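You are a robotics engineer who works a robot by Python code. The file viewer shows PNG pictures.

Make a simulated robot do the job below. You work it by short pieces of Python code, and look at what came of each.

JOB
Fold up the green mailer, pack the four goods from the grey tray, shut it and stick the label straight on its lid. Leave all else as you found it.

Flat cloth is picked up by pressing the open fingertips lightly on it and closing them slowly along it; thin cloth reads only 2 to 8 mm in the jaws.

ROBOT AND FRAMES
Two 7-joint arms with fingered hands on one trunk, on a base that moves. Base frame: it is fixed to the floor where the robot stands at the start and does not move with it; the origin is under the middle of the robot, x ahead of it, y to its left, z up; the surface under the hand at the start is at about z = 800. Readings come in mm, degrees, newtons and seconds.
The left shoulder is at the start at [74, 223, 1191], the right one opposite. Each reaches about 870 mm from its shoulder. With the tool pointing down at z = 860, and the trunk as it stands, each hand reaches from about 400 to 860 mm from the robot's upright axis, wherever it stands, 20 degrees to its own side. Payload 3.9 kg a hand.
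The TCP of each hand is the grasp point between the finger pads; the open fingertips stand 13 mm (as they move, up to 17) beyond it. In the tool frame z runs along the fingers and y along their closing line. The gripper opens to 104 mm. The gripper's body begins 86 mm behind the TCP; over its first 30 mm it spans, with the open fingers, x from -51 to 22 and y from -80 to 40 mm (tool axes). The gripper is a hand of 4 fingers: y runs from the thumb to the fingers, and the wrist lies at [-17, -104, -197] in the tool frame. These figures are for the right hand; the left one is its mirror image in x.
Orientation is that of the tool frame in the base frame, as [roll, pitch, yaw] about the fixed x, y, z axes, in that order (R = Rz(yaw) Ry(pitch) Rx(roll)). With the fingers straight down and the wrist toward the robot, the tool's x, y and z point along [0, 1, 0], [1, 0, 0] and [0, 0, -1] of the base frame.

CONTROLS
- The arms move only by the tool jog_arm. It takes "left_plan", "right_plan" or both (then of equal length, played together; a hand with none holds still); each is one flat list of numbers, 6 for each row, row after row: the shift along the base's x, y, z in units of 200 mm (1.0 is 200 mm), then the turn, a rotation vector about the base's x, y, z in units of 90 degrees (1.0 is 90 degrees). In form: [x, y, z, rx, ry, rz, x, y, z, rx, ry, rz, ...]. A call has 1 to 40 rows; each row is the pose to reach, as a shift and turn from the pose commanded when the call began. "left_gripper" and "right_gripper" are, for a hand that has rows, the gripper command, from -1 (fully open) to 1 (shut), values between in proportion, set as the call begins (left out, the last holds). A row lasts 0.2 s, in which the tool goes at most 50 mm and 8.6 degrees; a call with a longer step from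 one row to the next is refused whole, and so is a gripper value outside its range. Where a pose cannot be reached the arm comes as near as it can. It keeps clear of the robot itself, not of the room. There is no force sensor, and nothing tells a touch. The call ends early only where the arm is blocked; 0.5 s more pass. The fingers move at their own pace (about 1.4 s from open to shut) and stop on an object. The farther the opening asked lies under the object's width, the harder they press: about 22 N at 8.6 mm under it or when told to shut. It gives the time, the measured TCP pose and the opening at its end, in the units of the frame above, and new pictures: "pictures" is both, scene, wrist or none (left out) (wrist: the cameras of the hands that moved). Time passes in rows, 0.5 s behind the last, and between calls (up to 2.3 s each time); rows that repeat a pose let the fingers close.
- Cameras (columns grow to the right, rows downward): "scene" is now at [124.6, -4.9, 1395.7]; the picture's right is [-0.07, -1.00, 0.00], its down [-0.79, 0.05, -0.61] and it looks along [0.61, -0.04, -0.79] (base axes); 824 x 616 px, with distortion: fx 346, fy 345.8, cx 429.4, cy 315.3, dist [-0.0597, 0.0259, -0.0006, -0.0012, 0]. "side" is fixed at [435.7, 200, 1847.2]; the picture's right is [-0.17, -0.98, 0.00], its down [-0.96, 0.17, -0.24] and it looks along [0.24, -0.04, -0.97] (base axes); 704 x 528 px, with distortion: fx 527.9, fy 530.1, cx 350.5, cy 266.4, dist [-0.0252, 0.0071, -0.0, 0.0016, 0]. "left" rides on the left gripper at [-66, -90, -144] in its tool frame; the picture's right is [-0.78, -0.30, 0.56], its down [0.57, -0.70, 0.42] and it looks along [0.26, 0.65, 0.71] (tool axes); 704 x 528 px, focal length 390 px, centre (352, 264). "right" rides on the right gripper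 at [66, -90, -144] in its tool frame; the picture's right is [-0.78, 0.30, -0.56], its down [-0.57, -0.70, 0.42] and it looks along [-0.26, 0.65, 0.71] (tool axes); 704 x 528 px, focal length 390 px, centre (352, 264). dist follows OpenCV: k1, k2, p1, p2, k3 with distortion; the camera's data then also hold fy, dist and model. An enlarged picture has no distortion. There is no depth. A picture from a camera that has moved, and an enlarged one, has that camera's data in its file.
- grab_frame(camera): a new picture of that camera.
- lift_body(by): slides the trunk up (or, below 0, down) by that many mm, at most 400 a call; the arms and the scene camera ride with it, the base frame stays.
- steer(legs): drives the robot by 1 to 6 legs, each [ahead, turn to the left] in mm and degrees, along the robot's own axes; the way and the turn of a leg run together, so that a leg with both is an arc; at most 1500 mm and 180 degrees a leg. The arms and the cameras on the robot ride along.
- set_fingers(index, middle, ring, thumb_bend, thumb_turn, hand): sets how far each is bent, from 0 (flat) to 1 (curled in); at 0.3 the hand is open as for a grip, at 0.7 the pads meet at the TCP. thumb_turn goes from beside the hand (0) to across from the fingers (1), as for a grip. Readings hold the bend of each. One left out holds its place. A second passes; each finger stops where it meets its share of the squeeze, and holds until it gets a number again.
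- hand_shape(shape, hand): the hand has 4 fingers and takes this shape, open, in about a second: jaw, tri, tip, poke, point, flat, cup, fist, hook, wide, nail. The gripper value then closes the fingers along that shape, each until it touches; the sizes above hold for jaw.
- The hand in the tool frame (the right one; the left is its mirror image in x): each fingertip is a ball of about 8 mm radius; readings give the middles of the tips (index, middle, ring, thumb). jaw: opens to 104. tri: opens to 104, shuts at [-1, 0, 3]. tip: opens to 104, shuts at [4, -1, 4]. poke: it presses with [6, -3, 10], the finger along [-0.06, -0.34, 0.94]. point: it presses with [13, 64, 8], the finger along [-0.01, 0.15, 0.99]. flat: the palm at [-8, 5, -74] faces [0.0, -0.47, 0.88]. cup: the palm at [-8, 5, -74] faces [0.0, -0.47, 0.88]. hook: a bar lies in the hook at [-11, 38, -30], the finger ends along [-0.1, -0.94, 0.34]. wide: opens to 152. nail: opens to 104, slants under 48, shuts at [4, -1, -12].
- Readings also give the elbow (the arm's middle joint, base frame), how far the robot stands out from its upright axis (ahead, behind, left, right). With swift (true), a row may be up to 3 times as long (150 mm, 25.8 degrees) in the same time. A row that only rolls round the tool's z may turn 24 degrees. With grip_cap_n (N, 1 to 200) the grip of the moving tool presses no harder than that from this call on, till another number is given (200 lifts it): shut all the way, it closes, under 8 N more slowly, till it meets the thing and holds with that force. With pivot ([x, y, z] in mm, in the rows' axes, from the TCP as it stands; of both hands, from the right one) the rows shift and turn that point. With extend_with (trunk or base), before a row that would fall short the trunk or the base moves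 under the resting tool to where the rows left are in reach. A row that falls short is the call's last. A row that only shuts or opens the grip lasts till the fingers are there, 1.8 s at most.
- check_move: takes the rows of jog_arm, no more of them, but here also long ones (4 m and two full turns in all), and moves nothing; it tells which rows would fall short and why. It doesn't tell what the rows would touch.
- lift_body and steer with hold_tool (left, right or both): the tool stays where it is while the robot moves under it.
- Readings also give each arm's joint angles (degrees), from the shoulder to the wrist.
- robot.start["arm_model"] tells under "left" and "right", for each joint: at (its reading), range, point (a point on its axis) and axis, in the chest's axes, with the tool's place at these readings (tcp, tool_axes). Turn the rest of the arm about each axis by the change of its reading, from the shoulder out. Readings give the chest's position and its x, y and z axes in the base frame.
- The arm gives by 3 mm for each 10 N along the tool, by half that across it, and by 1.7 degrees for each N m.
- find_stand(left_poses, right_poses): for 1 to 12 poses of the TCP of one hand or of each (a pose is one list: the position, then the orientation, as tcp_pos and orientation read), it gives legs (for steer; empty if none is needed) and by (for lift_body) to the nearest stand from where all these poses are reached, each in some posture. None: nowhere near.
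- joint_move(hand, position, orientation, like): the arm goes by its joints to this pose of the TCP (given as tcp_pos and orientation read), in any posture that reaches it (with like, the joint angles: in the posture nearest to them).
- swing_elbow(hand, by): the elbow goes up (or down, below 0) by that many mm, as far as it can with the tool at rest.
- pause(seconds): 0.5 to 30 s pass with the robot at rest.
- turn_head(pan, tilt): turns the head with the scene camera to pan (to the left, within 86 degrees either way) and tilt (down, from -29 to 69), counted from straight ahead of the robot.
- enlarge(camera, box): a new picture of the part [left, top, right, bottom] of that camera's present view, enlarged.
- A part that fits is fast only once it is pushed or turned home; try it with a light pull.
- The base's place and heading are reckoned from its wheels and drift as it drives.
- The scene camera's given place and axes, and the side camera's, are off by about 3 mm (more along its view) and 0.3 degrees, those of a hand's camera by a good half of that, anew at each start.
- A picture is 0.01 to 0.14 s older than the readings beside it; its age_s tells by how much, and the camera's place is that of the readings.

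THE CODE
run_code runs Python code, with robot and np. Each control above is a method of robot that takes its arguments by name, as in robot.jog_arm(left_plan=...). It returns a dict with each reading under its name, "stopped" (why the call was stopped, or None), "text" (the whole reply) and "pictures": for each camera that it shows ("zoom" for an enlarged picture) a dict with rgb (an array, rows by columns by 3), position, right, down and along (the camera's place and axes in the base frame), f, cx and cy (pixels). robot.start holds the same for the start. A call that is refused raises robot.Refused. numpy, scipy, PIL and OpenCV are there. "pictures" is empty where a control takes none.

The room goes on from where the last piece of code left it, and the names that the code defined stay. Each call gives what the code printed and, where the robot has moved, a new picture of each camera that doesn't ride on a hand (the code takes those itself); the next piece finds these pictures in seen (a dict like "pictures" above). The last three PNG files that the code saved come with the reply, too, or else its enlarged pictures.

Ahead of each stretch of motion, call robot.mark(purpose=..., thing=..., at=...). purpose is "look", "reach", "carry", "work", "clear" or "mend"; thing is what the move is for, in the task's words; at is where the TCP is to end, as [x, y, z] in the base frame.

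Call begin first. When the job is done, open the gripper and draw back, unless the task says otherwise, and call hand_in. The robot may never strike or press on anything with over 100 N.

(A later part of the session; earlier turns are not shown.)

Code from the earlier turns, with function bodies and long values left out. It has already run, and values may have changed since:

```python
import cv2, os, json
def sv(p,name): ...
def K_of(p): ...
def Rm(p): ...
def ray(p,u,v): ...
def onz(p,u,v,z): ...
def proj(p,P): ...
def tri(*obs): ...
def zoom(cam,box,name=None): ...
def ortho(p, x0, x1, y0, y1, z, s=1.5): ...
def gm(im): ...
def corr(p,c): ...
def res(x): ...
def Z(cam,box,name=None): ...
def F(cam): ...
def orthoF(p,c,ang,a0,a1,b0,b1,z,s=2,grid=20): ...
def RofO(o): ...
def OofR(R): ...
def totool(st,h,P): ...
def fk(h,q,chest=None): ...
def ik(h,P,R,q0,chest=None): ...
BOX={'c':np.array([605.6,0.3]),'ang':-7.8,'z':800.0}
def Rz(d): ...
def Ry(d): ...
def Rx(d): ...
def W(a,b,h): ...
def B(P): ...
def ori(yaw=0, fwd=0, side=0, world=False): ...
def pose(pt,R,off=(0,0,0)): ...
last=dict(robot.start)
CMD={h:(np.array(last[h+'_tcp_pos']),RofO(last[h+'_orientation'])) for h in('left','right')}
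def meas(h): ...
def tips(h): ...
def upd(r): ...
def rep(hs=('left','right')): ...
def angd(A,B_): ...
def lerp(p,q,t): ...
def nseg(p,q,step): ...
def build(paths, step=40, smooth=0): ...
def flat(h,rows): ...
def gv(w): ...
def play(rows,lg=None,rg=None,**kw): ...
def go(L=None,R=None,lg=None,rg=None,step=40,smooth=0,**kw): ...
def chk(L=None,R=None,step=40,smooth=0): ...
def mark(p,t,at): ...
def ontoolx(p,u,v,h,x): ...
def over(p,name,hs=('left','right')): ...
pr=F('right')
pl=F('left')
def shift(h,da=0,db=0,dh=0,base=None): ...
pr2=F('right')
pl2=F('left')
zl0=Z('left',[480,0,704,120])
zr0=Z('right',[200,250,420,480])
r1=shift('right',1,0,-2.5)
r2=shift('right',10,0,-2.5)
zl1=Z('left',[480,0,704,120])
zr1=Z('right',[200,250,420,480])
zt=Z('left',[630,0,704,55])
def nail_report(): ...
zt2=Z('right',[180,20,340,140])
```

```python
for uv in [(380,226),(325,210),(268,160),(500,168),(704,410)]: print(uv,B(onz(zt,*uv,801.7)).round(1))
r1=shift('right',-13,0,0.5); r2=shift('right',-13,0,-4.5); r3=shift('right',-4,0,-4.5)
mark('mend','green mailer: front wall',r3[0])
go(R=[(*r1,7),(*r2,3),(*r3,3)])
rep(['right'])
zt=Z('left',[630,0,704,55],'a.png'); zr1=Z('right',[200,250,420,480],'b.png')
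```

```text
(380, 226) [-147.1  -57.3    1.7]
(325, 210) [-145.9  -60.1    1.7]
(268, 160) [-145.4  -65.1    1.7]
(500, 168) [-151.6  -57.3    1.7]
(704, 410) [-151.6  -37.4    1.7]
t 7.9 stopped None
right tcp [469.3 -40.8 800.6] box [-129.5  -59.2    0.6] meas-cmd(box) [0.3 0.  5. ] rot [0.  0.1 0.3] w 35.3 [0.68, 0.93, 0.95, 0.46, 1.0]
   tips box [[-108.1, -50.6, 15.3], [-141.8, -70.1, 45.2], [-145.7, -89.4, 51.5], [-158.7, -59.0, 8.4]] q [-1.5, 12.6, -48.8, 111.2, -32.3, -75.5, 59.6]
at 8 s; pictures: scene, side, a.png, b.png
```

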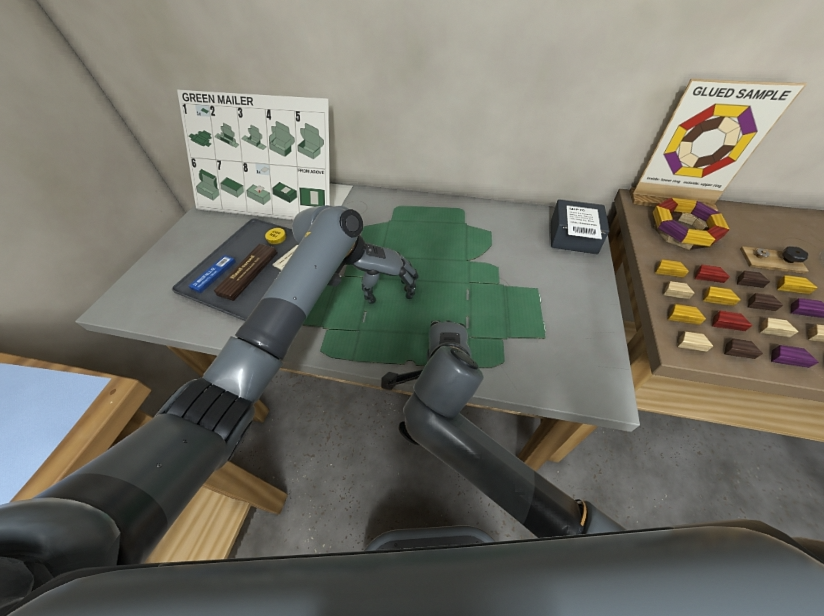

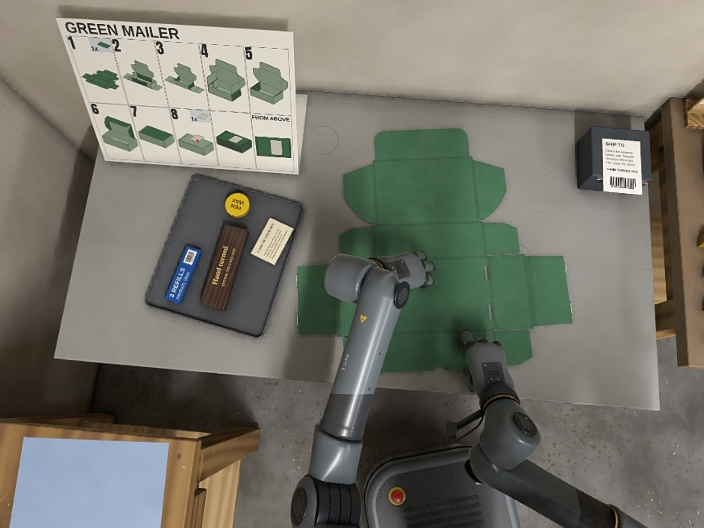

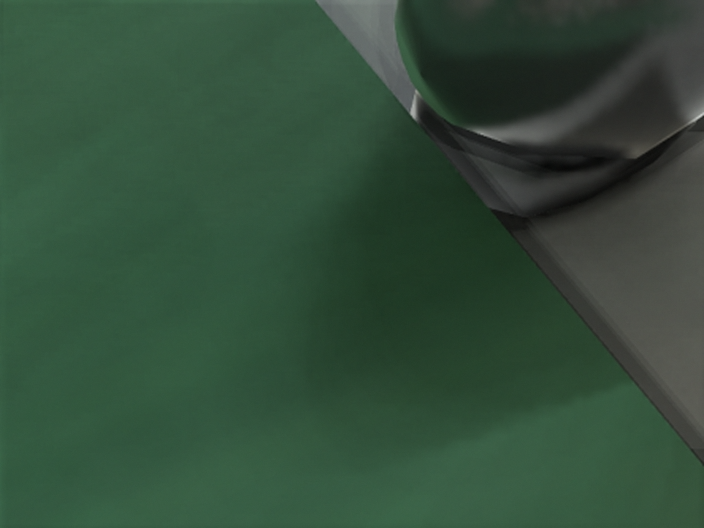

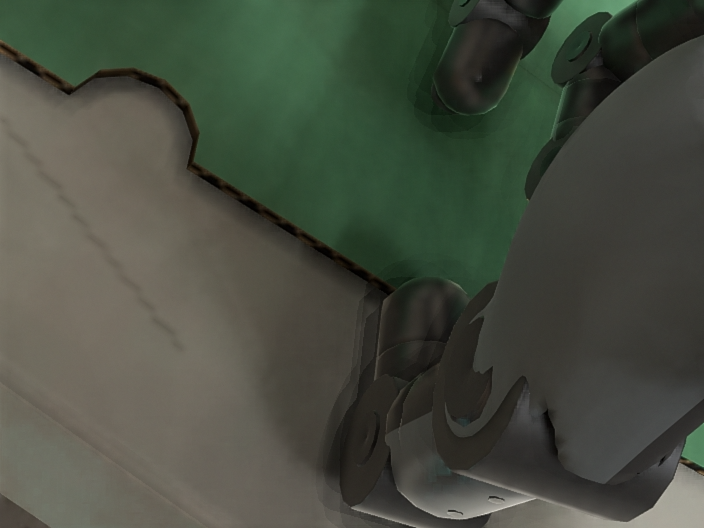

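```python
pl3=F('left'); d=cv2.absdiff(pl3['rgb'],pl2['rgb'])
r1=shift('right',0.7,0,5); r2=shift('right',2.5,0,14); r3=shift('right',6,0,24)
mark('work','green mailer: front wall',r3[0])
go(R=[(*r1,3),(*r2,5),(*r3,6)])
rep(['right'])
sv(np.hstack([d,F('left')['rgb']]),'a.png'); zr1=Z('right',[100,150,500,500],'b.png')
```

```text
t 9.5 stopped None
right tcp [475.7 -42.9 821.2] box [-122.8  -60.4   21.2] meas-cmd(box) [ 0.9 -1.2  1.6] rot [-0.1  0.1  0.1] w 34.8 [0.68, 0.93, 0.95, 0.48, 1.0]
   tips box [[-101.5, -51.9, 35.9], [-135.2, -71.2, 65.9], [-139.2, -90.5, 72.2], [-151.8, -59.7, 29.3]] q [0.5, 12.3, -48.1, 113.1, -30.8, -78.4, 57.7]
at 10 s; pictures: scene, side, a.png, b.png
```

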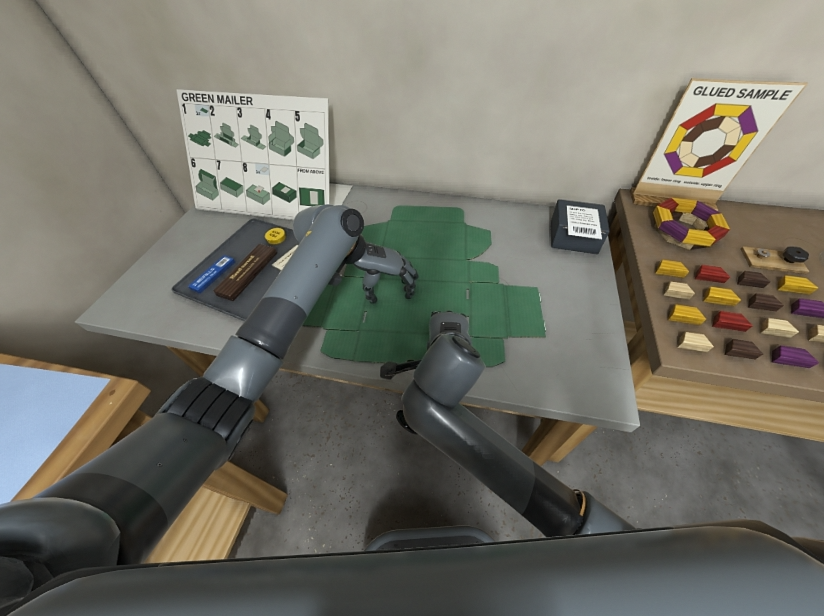

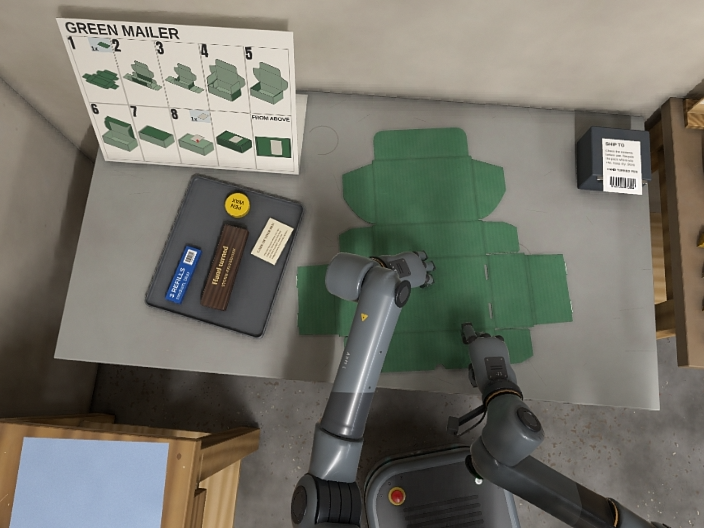

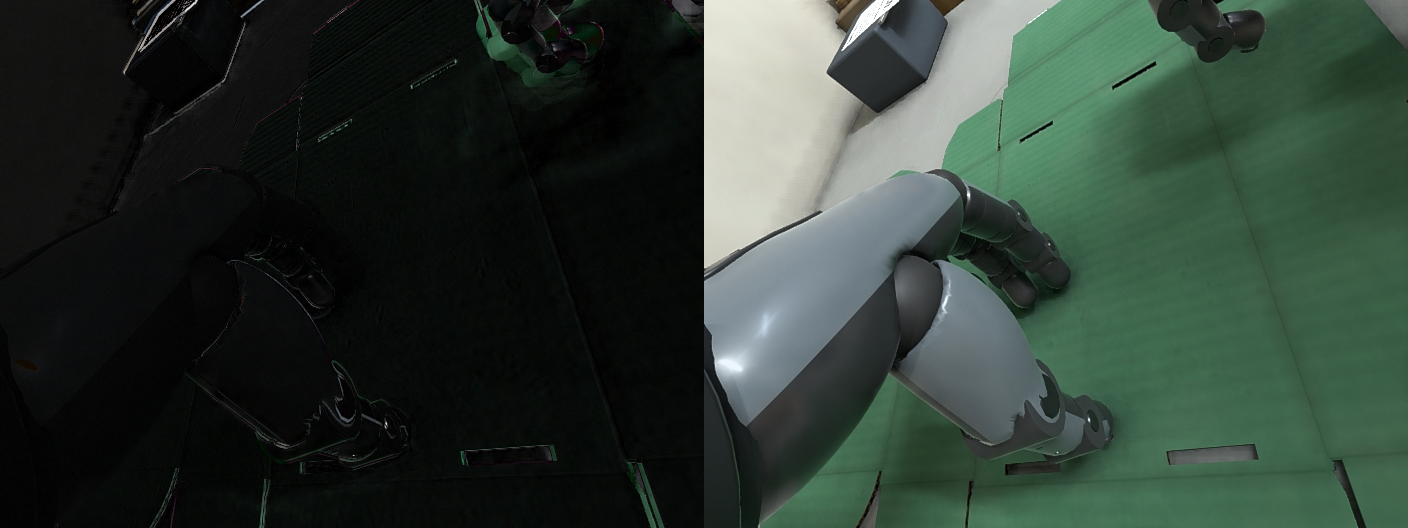

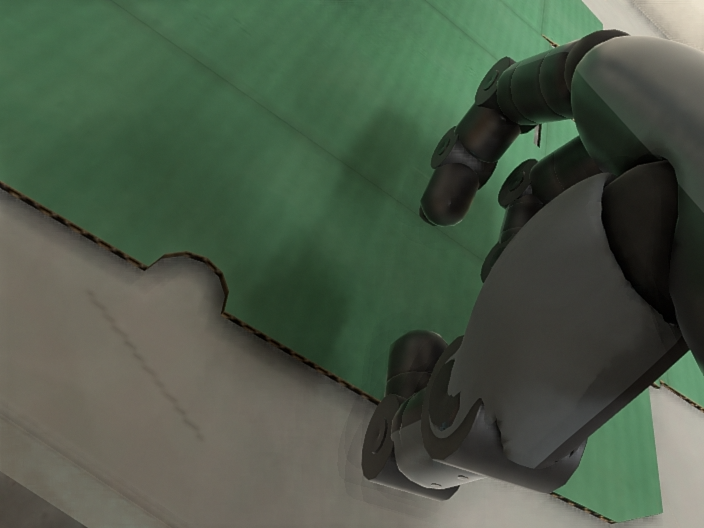

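```python
ps=Z('side',[200,110,680,430]); pr=F('right')
sv(orthoF(ps,BOX['c'],BOX['ang'],-260,380,-420,330,801,1.6),'a.png')
sv(orthoF(pr,BOX['c'],BOX['ang'],-230,-60,-130,130,800,4,10),'b.png')
```

```text
at 10 s; pictures: a.png, b.png
```

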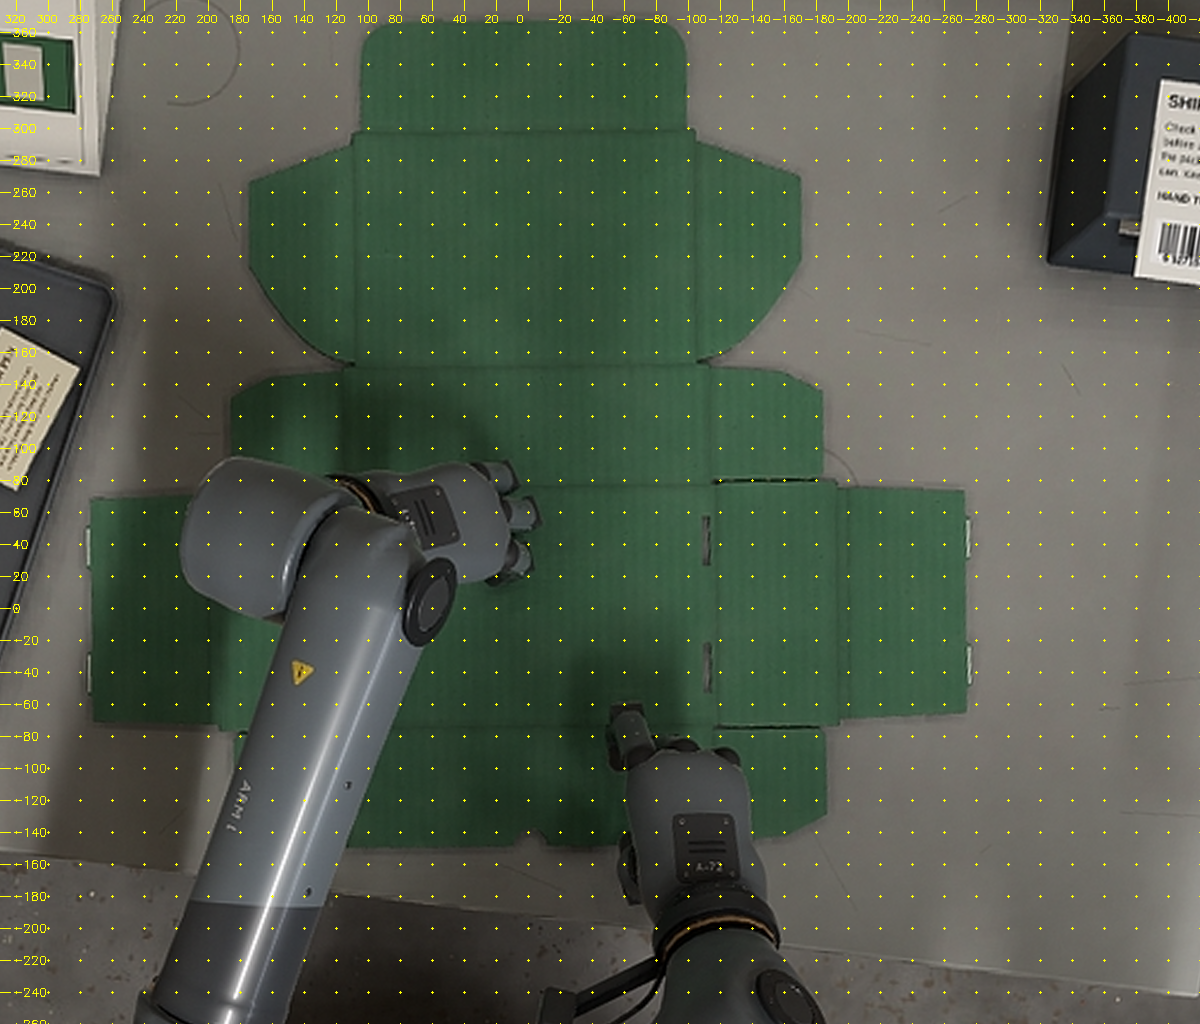

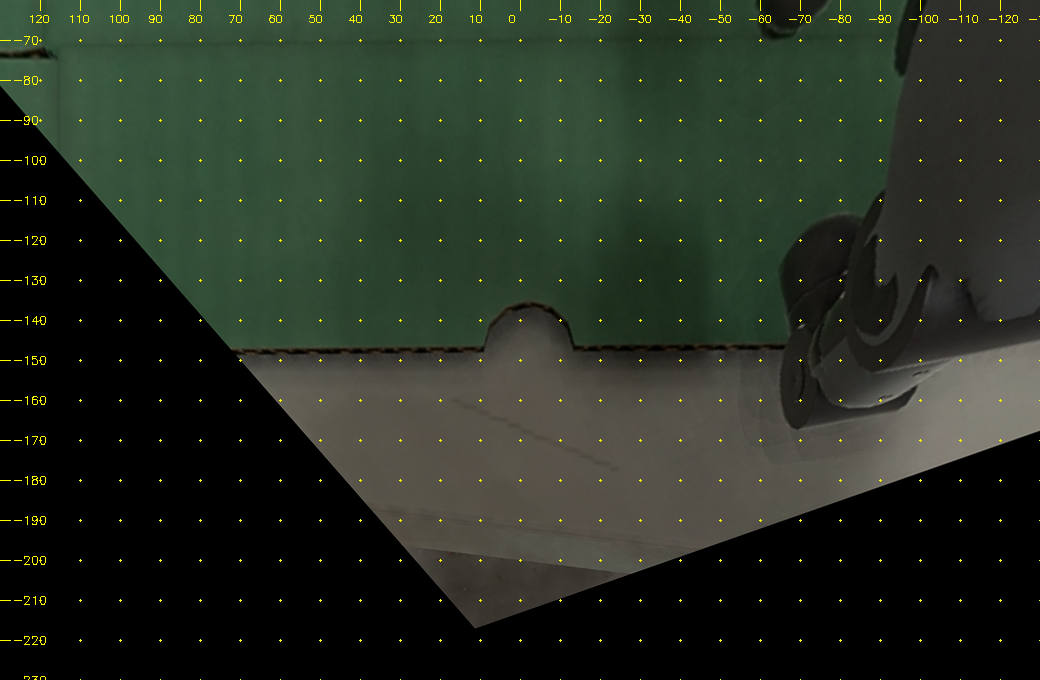

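```python
TH=np.array([0.8,-26.4,-13.5])
for yaw in (10,25,40):
    R_=ori(yaw,30); p1=pose(W(-250,-60,-10),R_,[0.8,-31,-13]); 
    print(yaw,ik('right',*p1,np.array(last['right_joint angles']))); print('wrist',(p1[0]+R_@[-17,-104,-197]).round(),'cam',(p1[0]+R_@[66,-90,-144]).round())
    chk(R=[p1])
chk(L=[shift('left',-85,0,0)])
```

```text
10 (array([ -9.50426492,  31.73598959, -65.08329858, 114.67634629,
       -63.75548458, -62.33372417,  87.17591271]), np.float64(0.0013312405795338257), np.float64(0.0008872481800037046))
wrist [195. -49. 913.] cam [231.  35. 874.]
3 rows: every row is in reach
right fingertips at the last pose, as now bent (base frame): [[400.0, -16.0, 817.0], [359.0, -38.0, 833.0], [353.0, -57.0, 839.0], [355.0, -27.0, 793.0]]
25 (array([-12.02826796,  37.29576304, -60.10177619, 117.67914715,
       -60.57539839, -43.98902392,  81.53343281]), np.float64(0.0017823333386080102), np.float64(0.001206800744634865))
wrist [207. -88. 913.] cam [219.   3. 874.]
4 rows: every row is in reach
right fingertips at the last pose, as now bent (base frame): [[396.0, -4.0, 817.0], [362.0, -35.0, 833.0], [361.0, -56.0, 839.0], [355.0, -26.0, 793.0]]
40 (array([-18.99172631,  35.50846424, -50.87846796, 119.49729791,
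       -46.85510054, -23.12243905,  59.37955555]), np.float64(0.0018912030418460595), np.float64(0.0012436169121259623))
wrist [ 228. -123.  913.] cam [216. -32. 874.]
6 rows: every row is in reach
right fingertips at the last pose, as now bent (base frame): [[388.0, 7.0, 817.0], [364.0, -33.0, 833.0], [368.0, -52.0, 839.0], [355.0, -25.0, 793.0]]
3 rows: every row is in reach
left fingertips at the last pose, as now bent (base frame): [[540.0, 32.0, 807.0], [561.0, 34.0, 807.0], [583.0, 38.0, 811.0], [534.0, 107.0, 808.0]]
at 10 s; pictures: scene, side
```

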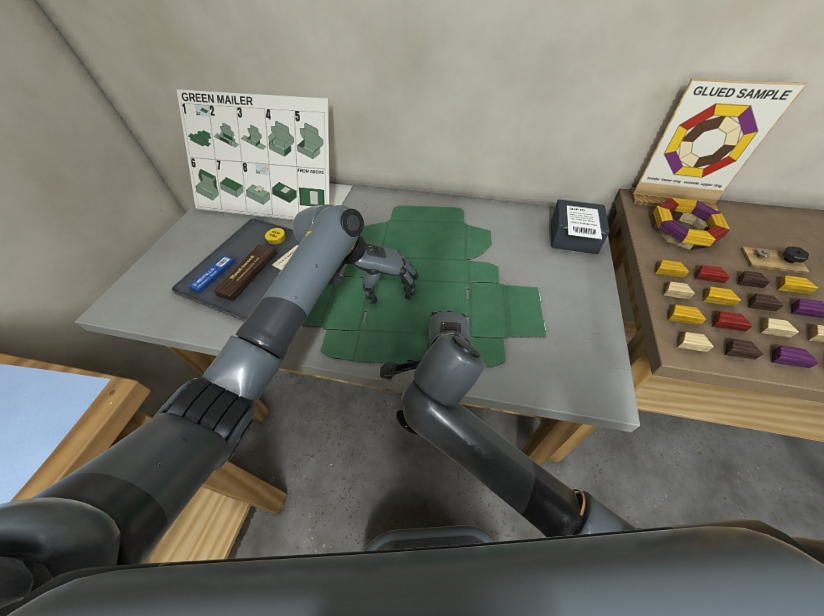

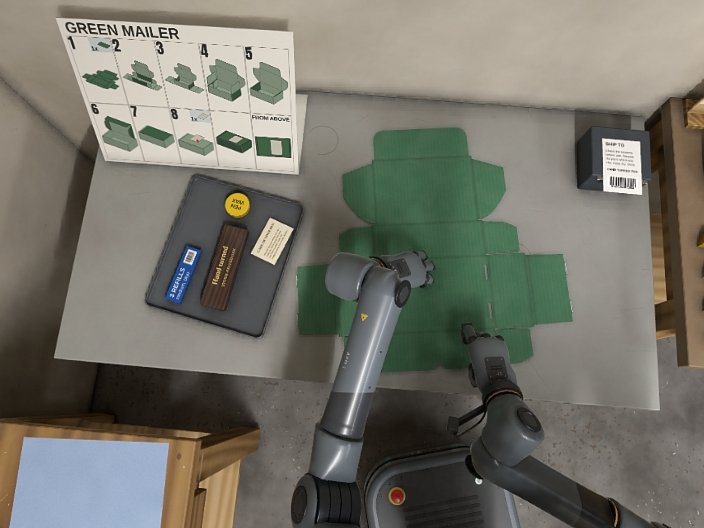

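```python
TH=np.array([0.8,-31.5,-13.])
r1=pose(W(-205,-60,28),ori(12,25),TH); r2=pose(W(-221,-60,5),ori(20,35),TH); r3=pose(W(-219,-60,-15),ori(20,35),TH)
l0=shift('left',0,0,0.5)
mark('reach','green mailer: front wall',r3[0])
go(L=[shift('left',-5,0,.5),shift('left',-15,0,.5),shift('left',-30,0,.5),(*shift('left',-85,0,.5),16)],R=[(*r1,22),(*r2,15),(*r3,12),r3],rg=gv(45))
rep(); print(last['right_fingertips'])
sv(F('right'),'a.png')
```

```text
t 12.1 stopped None
left tcp [544.7  69.  814.9] box [-69.7  59.8  14.9] meas-cmd(box) [ 2.5 -1.8  3.4] rot [-0.1 -0.4  0.3] w 62.9 [0.45, 0.46, 0.46, 0.46, 1.0]
   tips box [[-64.6, 17.7, 11.2], [-45.5, 25.4, 12.0], [-24.0, 33.9, 15.3], [-82.3, 97.9, 11.6]] q [22.3, 18.5, -21.8, 98.1, 52.7, -82.8, -43.1]
right tcp [412.5 -24.1 794.1] box [-188.   -50.4   -5.9] meas-cmd(box) [-0.5 -1.   1.7] rot [-0.2  0.2  0.1] w 44.8 [0.62, 0.93, 0.95, 0.4, 1.0]
   tips box [[-174.5, -34.7, 19.4], [-212.5, -70.7, 29.4], [-211.8, -91.0, 33.5], [-218.8, -61.8, -13.3]] q [-11.8, 32.7, -56.6, 111.7, -68.5, -43.6, 88.4]
[[10.0, 29.3, -10.5], [-10.8, -4.5, -46.1], [-30.1, -7.4, -53.0], [-0.1, -31.2, -12.7]]
at 12 s; pictures: scene, side, a.png
```

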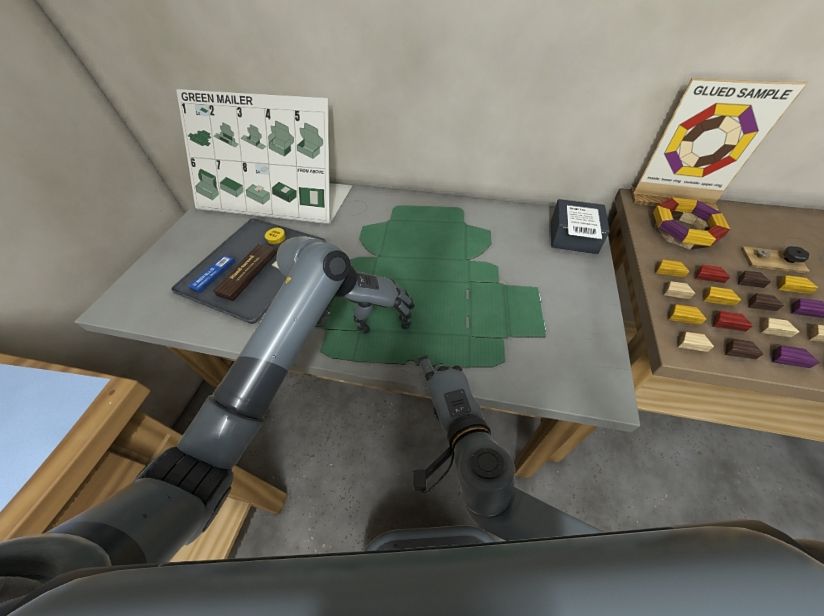

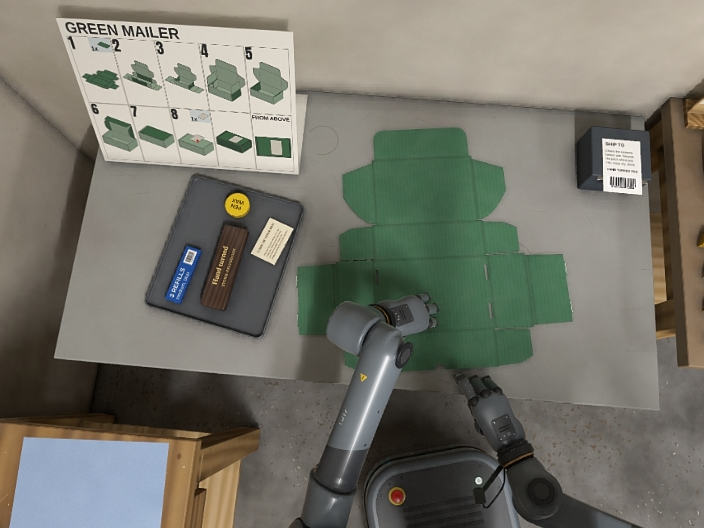

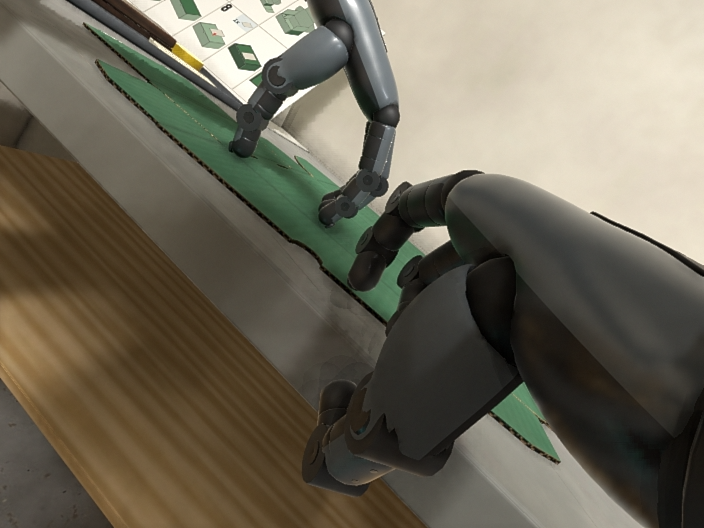

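```python
Z('right',[215,110,365,240],'a.png'); Z('right',[70,10,200,120],'b.png'); Z('right',[470,380,590,480],'c.png')
```

```text
at 12 s; pictures: a.png, b.png, c.png
```

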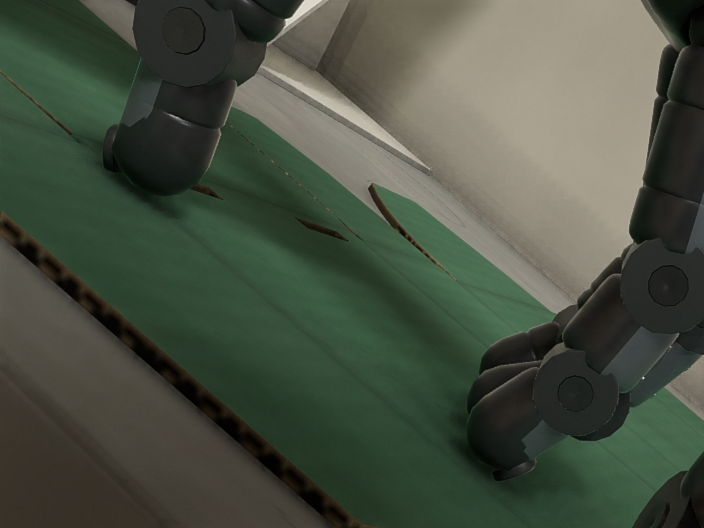

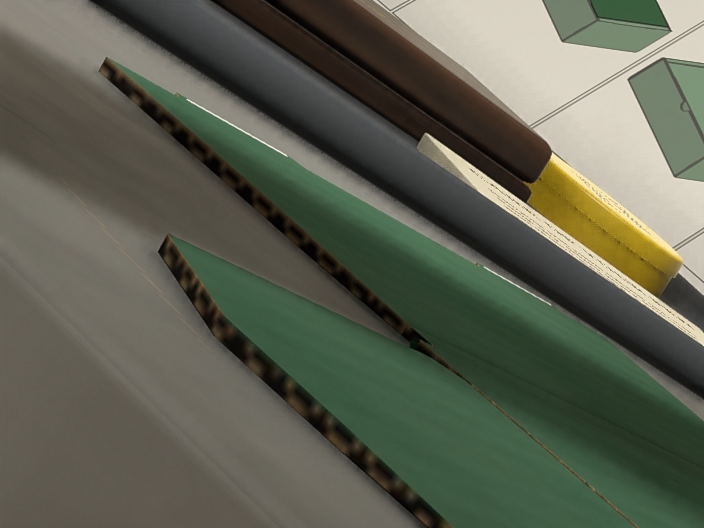

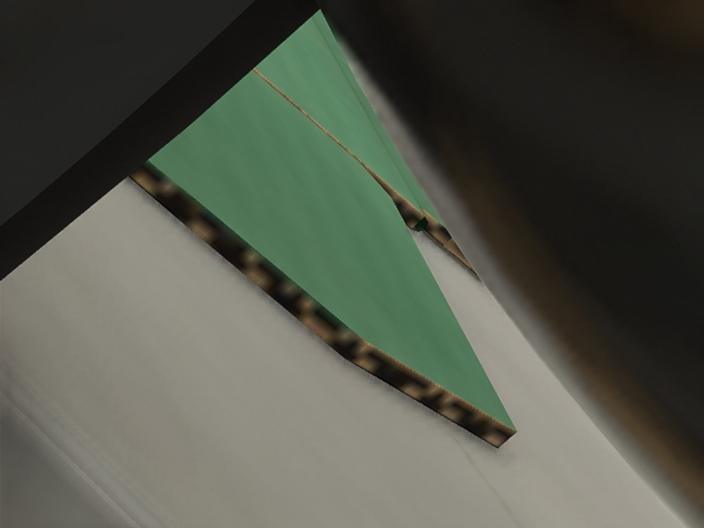

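```python
Rl=ori(-70)
l1=pose(W(-60,56,27),Rl); l2=pose(W(5,48,27),Rl); l3=pose(W(12,46,18),Rl); l4=pose(W(12,46,9.5),Rl); l5=pose(W(-73,46,9.5),Rl)
mark('mend','green mailer: floor panel',l5[0])
go(L=[(*l1,16),(*l2,22),(*l3,12),(*l4,5),(*l5,14)],lg=-1)
rep(); sv(F('right'),'a.png')
```

```text
t 15.4 stopped None
left tcp [542.2  51.8 814.5] box [-69.8  42.4  14.5] meas-cmd(box) [ 3.2 -3.6  5. ] rot [-1.1 -1.1  0.5] w 104.0 [0.3, 0.3, 0.3, 0.3, 0.98]
   tips box [[-59.8, -16.7, 12.6], [-38.5, -10.1, 12.3], [-16.5, -1.0, 15.2], [-90.7, 98.9, 12.0]] q [22.2, 17.6, -23.5, 98.2, 51.9, -80.7, -41.9]
right tcp [412.5 -24.2 794. ] box [-188.   -50.5   -6. ] meas-cmd(box) [-0.5 -1.1  1.6] rot [-0.3  0.1 -0. ] w 44.8 [0.62, 0.93, 0.95, 0.4, 1.0]
   tips box [[-174.5, -34.8, 19.3], [-212.6, -70.7, 29.3], [-211.9, -91.0, 33.5], [-218.8, -61.9, -13.4]] q [-11.8, 32.7, -56.6, 111.7, -68.5, -43.6, 88.4]
at 15 s; pictures: scene, side, a.png
```

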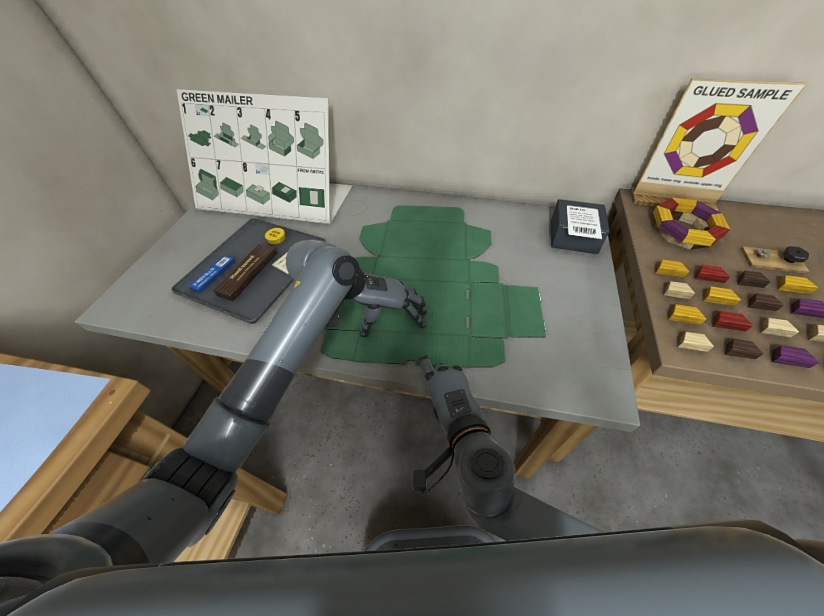

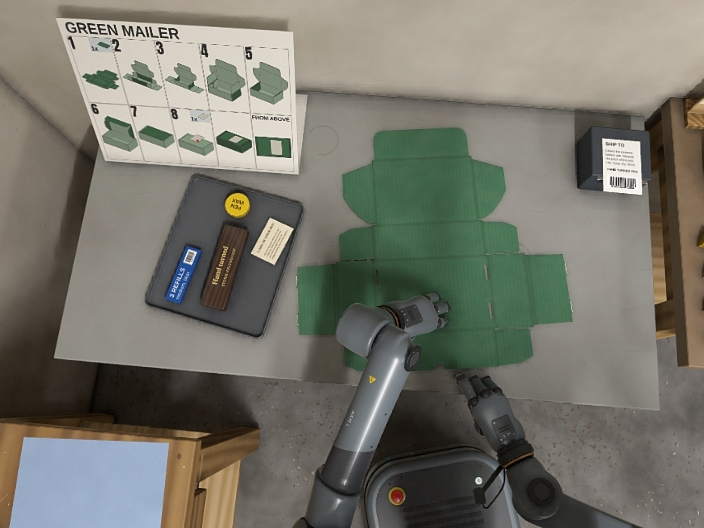

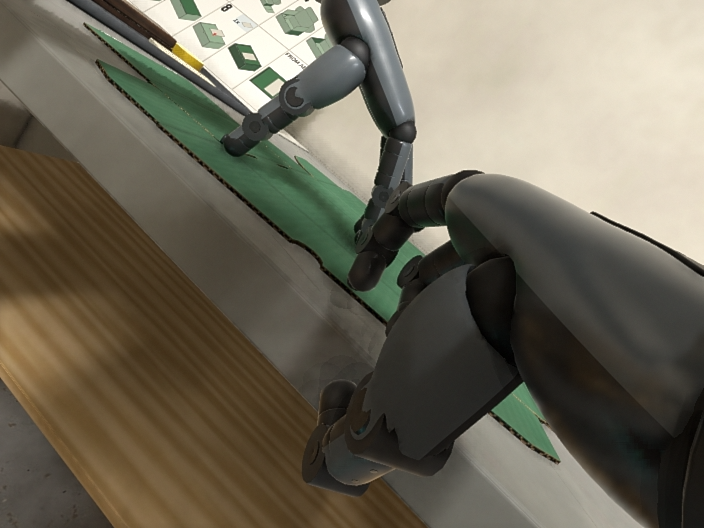

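```python
LM=np.array([11.2,59.7,3.9]); RI=np.array([11.8,59.2,3.3])
Rl=ori(0,-8); Rr=ori(0,-8)
L=[pose(W(-60,46,34),ori(-65)),pose(W(60,200,45),ori(-10,-6),LM),pose(W(86,236,28),Rl,LM),(*pose(W(86,236,6),Rl,LM),8)]
R=[pose(W(-215,-60,32),ori(18,28),TH),pose(W(60,-205,50),ori(3,-3),RI),pose(W(90,-232,28),Rr,RI),(*pose(W(90,-232,4.5),Rr,RI),8)]
chk(L=L,R=R)
mark('reach','green mailer: far edges of the side wings',R[-1][0])
go(L=L,R=R,rg=-1)
rep(); print(last['right_fingertips']); Z('left',[270,170,450,330],'a.png'); Z('right',[254,170,434,330],'b.png')
```

```text
14 rows: every row is in reach
left fingertips at the last pose, as now bent (base frame): [[719.0, 198.0, 807.0], [723.0, 221.0, 806.0], [726.0, 245.0, 809.0], [604.0, 226.0, 825.0]]
right fingertips at the last pose, as now bent (base frame): [[637.0, -241.0, 824.0], [607.0, -258.0, 863.0], [602.0, -276.0, 872.0], [577.0, -243.0, 834.0]]
t 18.5 stopped None
left tcp [663.4 217.6 822.3] box [ 27.8 223.1  22.3] meas-cmd(box) [ 0.4 -1.7  4.1] rot [-0.  -0.   0.1] w 104.0 [0.3, 0.3, 0.3, 0.3, 0.98]
   tips box [[85.6, 211.8, 11.0], [86.8, 234.1, 10.3], [86.3, 257.9, 13.0], [-32.1, 223.2, 29.6]] q [29.7, 16.5, -12.9, 80.4, 17.9, -76.2, 10.9]
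right tcp [ 605.5 -245.9  817.9] box [  33.3 -243.9   17.9] meas-cmd(box) [ 1.5 -0.1  1.9] rot [ 0.1 -0.2  0.1] w 98.8 [0.32, 0.93, 0.95, 0.3, 0.98]
   tips box [[91.4, -232.2, 6.6], [35.1, -254.8, 64.2], [33.2, -274.1, 71.4], [-25.6, -244.1, 25.2]] q [20.9, 35.5, -27.0, 98.1, 22.4, -76.8, 41.5]
[[11.6, 59.1, 3.3], [-10.8, -4.5, -46.1], [-30.1, -7.4, -53.0], [0.0, -59.4, 0.8]]
at 19 s; pictures: scene, side, a.png, b.png
```

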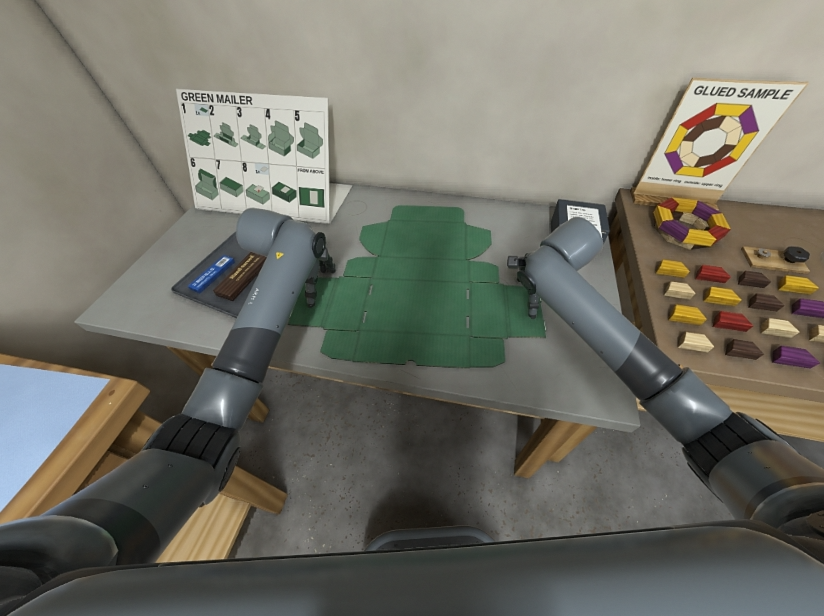

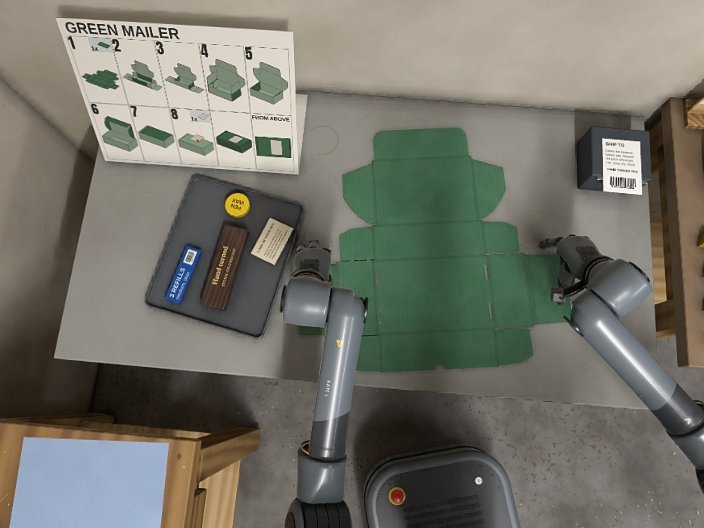

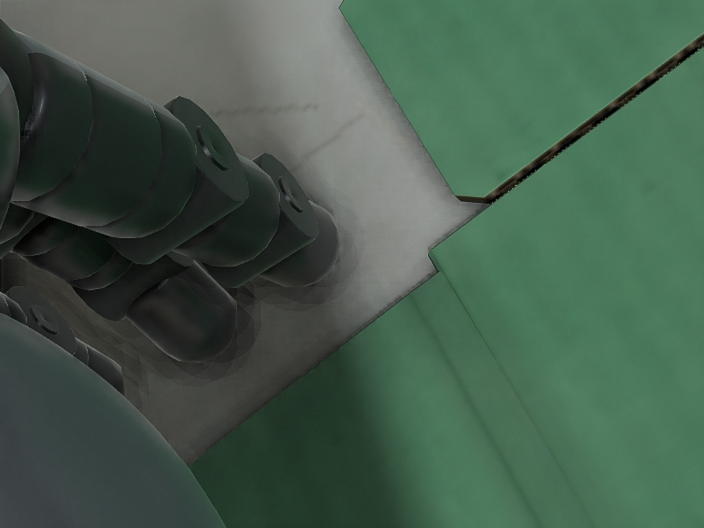

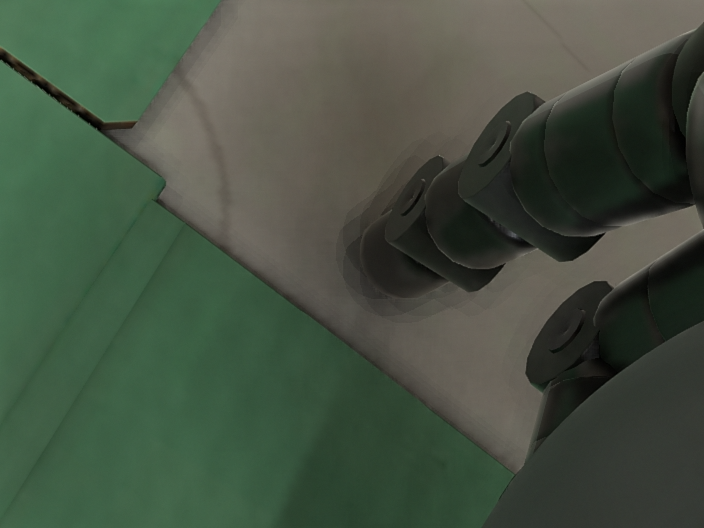

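```python
l1=shift('left',-3,0,-4); r1=shift('right',-3,0,-3)
l2=shift('left',-35,0,-4); r2=shift('right',-35,0,-3)
mark('carry','green mailer: blank to the table edge',r2[0])
go(L=[(*l1,4),(*l2,9)],R=[(*r1,4),(*r2,9)])
rep(); Z('left',[270,170,450,330],'a.png'); Z('right',[254,170,434,330],'b.png')
```

```text
t 20.2 stopped None
left tcp [631.  221.8 819.4] box [ -4.9 222.9  19.4] meas-cmd(box) [ 2.7 -1.9  5.2] rot [ 0.  -1.4 -0. ] w 104.0 [0.3, 0.29, 0.3, 0.29, 0.98]
   tips box [[53.2, 211.5, 9.5], [55.2, 233.8, 8.5], [53.9, 257.6, 11.6], [-64.9, 223.1, 25.2]] q [22.7, 16.9, -12.4, 89.7, 16.4, -77.4, 11.2]
right tcp [ 571.1 -241.4  816.3] box [  -1.4 -244.1   16.3] meas-cmd(box) [ 1.8 -0.3  3.3] rot [-0.1 -0.8  0.1] w 96.0 [0.33, 0.93, 0.95, 0.3, 0.98]
   tips box [[54.5, -232.3, 7.3], [-0.0, -254.9, 62.6], [-2.0, -274.2, 69.8], [-60.4, -244.2, 23.0]] q [15.1, 36.6, -26.5, 105.5, 19.8, -77.9, 43.4]
at 21 s; pictures: scene, side, a.png, b.png
```

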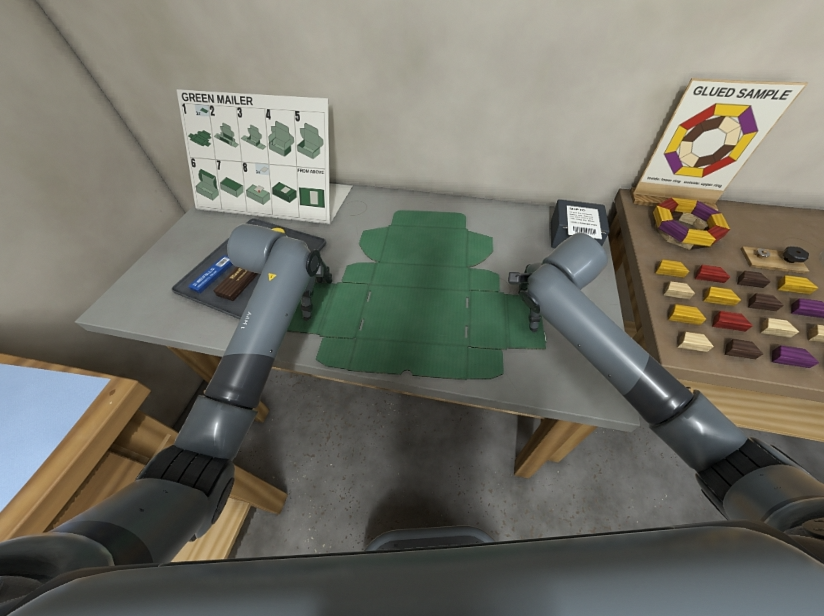

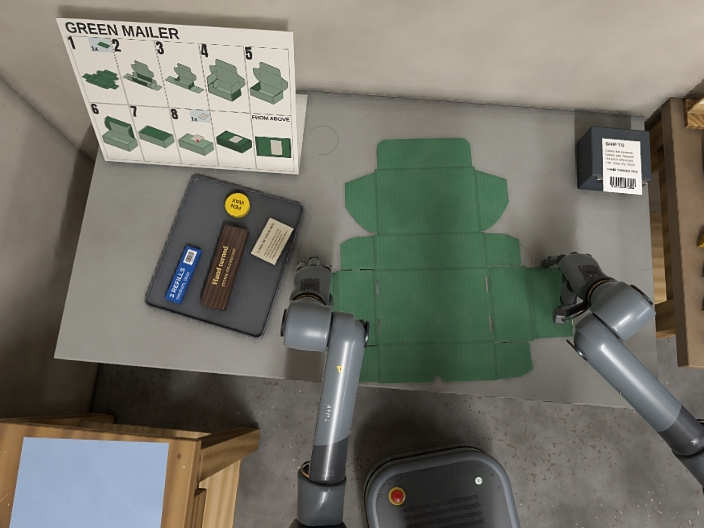

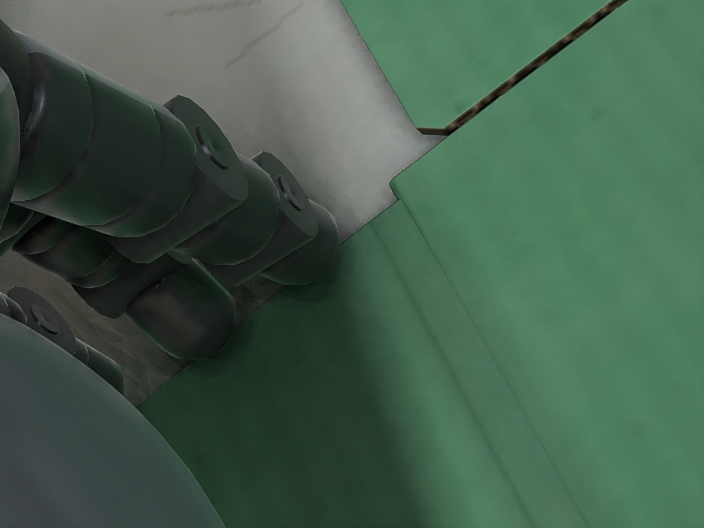

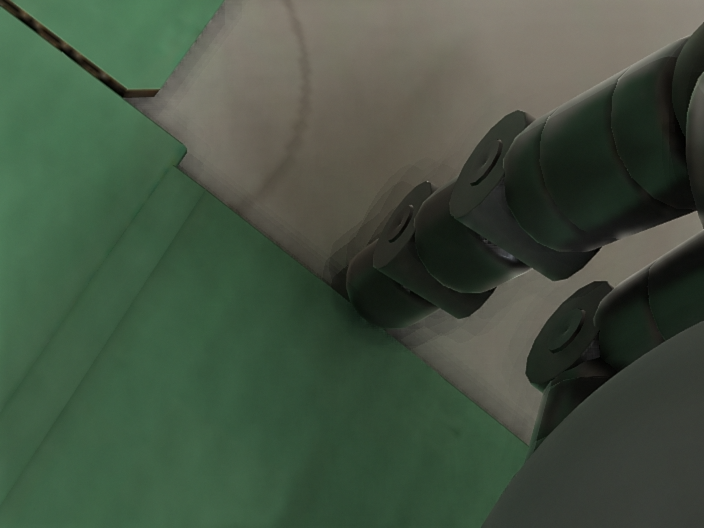

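```python
l2=shift('left',-62,0,0.5); r2=shift('right',-63,0,0)
mark('carry','green mailer: blank to the table edge',r2[0])
go(L=[(*l2,14)],R=[(*r2,14)])
rep()
ps=Z('side',[200,110,680,430]); pc=Z('scene',[250,190,590,440])
sv(orthoF(ps,BOX['c'],BOX['ang'],-280,320,-330,330,800,1.6),'a.png'); sv(orthoF(pc,BOX['c'],BOX['ang'],-280,320,-330,330,800,1.6),'b.png')
```

```text
t 22.6 stopped None
left tcp [568.5 230.5 818.7] box [-68.  223.   18.7] meas-cmd(box) [ 1.6 -1.8  4. ] rot [-0.  -1.5 -0. ] w 104.0 [0.3, 0.3, 0.3, 0.29, 0.98]
   tips box [[-9.9, 211.7, 8.9], [-9.2, 234.2, 7.4], [-9.2, 257.8, 11.0], [-128.0, 223.2, 24.4]] q [11.4, 17.7, -11.7, 104.5, 14.9, -80.8, 11.2]
right tcp [ 509.7 -232.9  817.8] box [ -63.4 -244.1   17.8] meas-cmd(box) [ 2.8 -0.3  4.8] rot [ 0.1 -1.3  0.2] w 96.5 [0.37, 0.93, 0.95, 0.3, 0.98]
   tips box [[-15.1, -233.0, 6.7], [-62.4, -255.1, 64.1], [-64.4, -274.4, 71.1], [-122.5, -244.3, 23.9]] q [4.7, 38.3, -26.0, 118.4, 15.3, -80.0, 46.4]
at 23 s; pictures: scene, side, a.png, b.png
```

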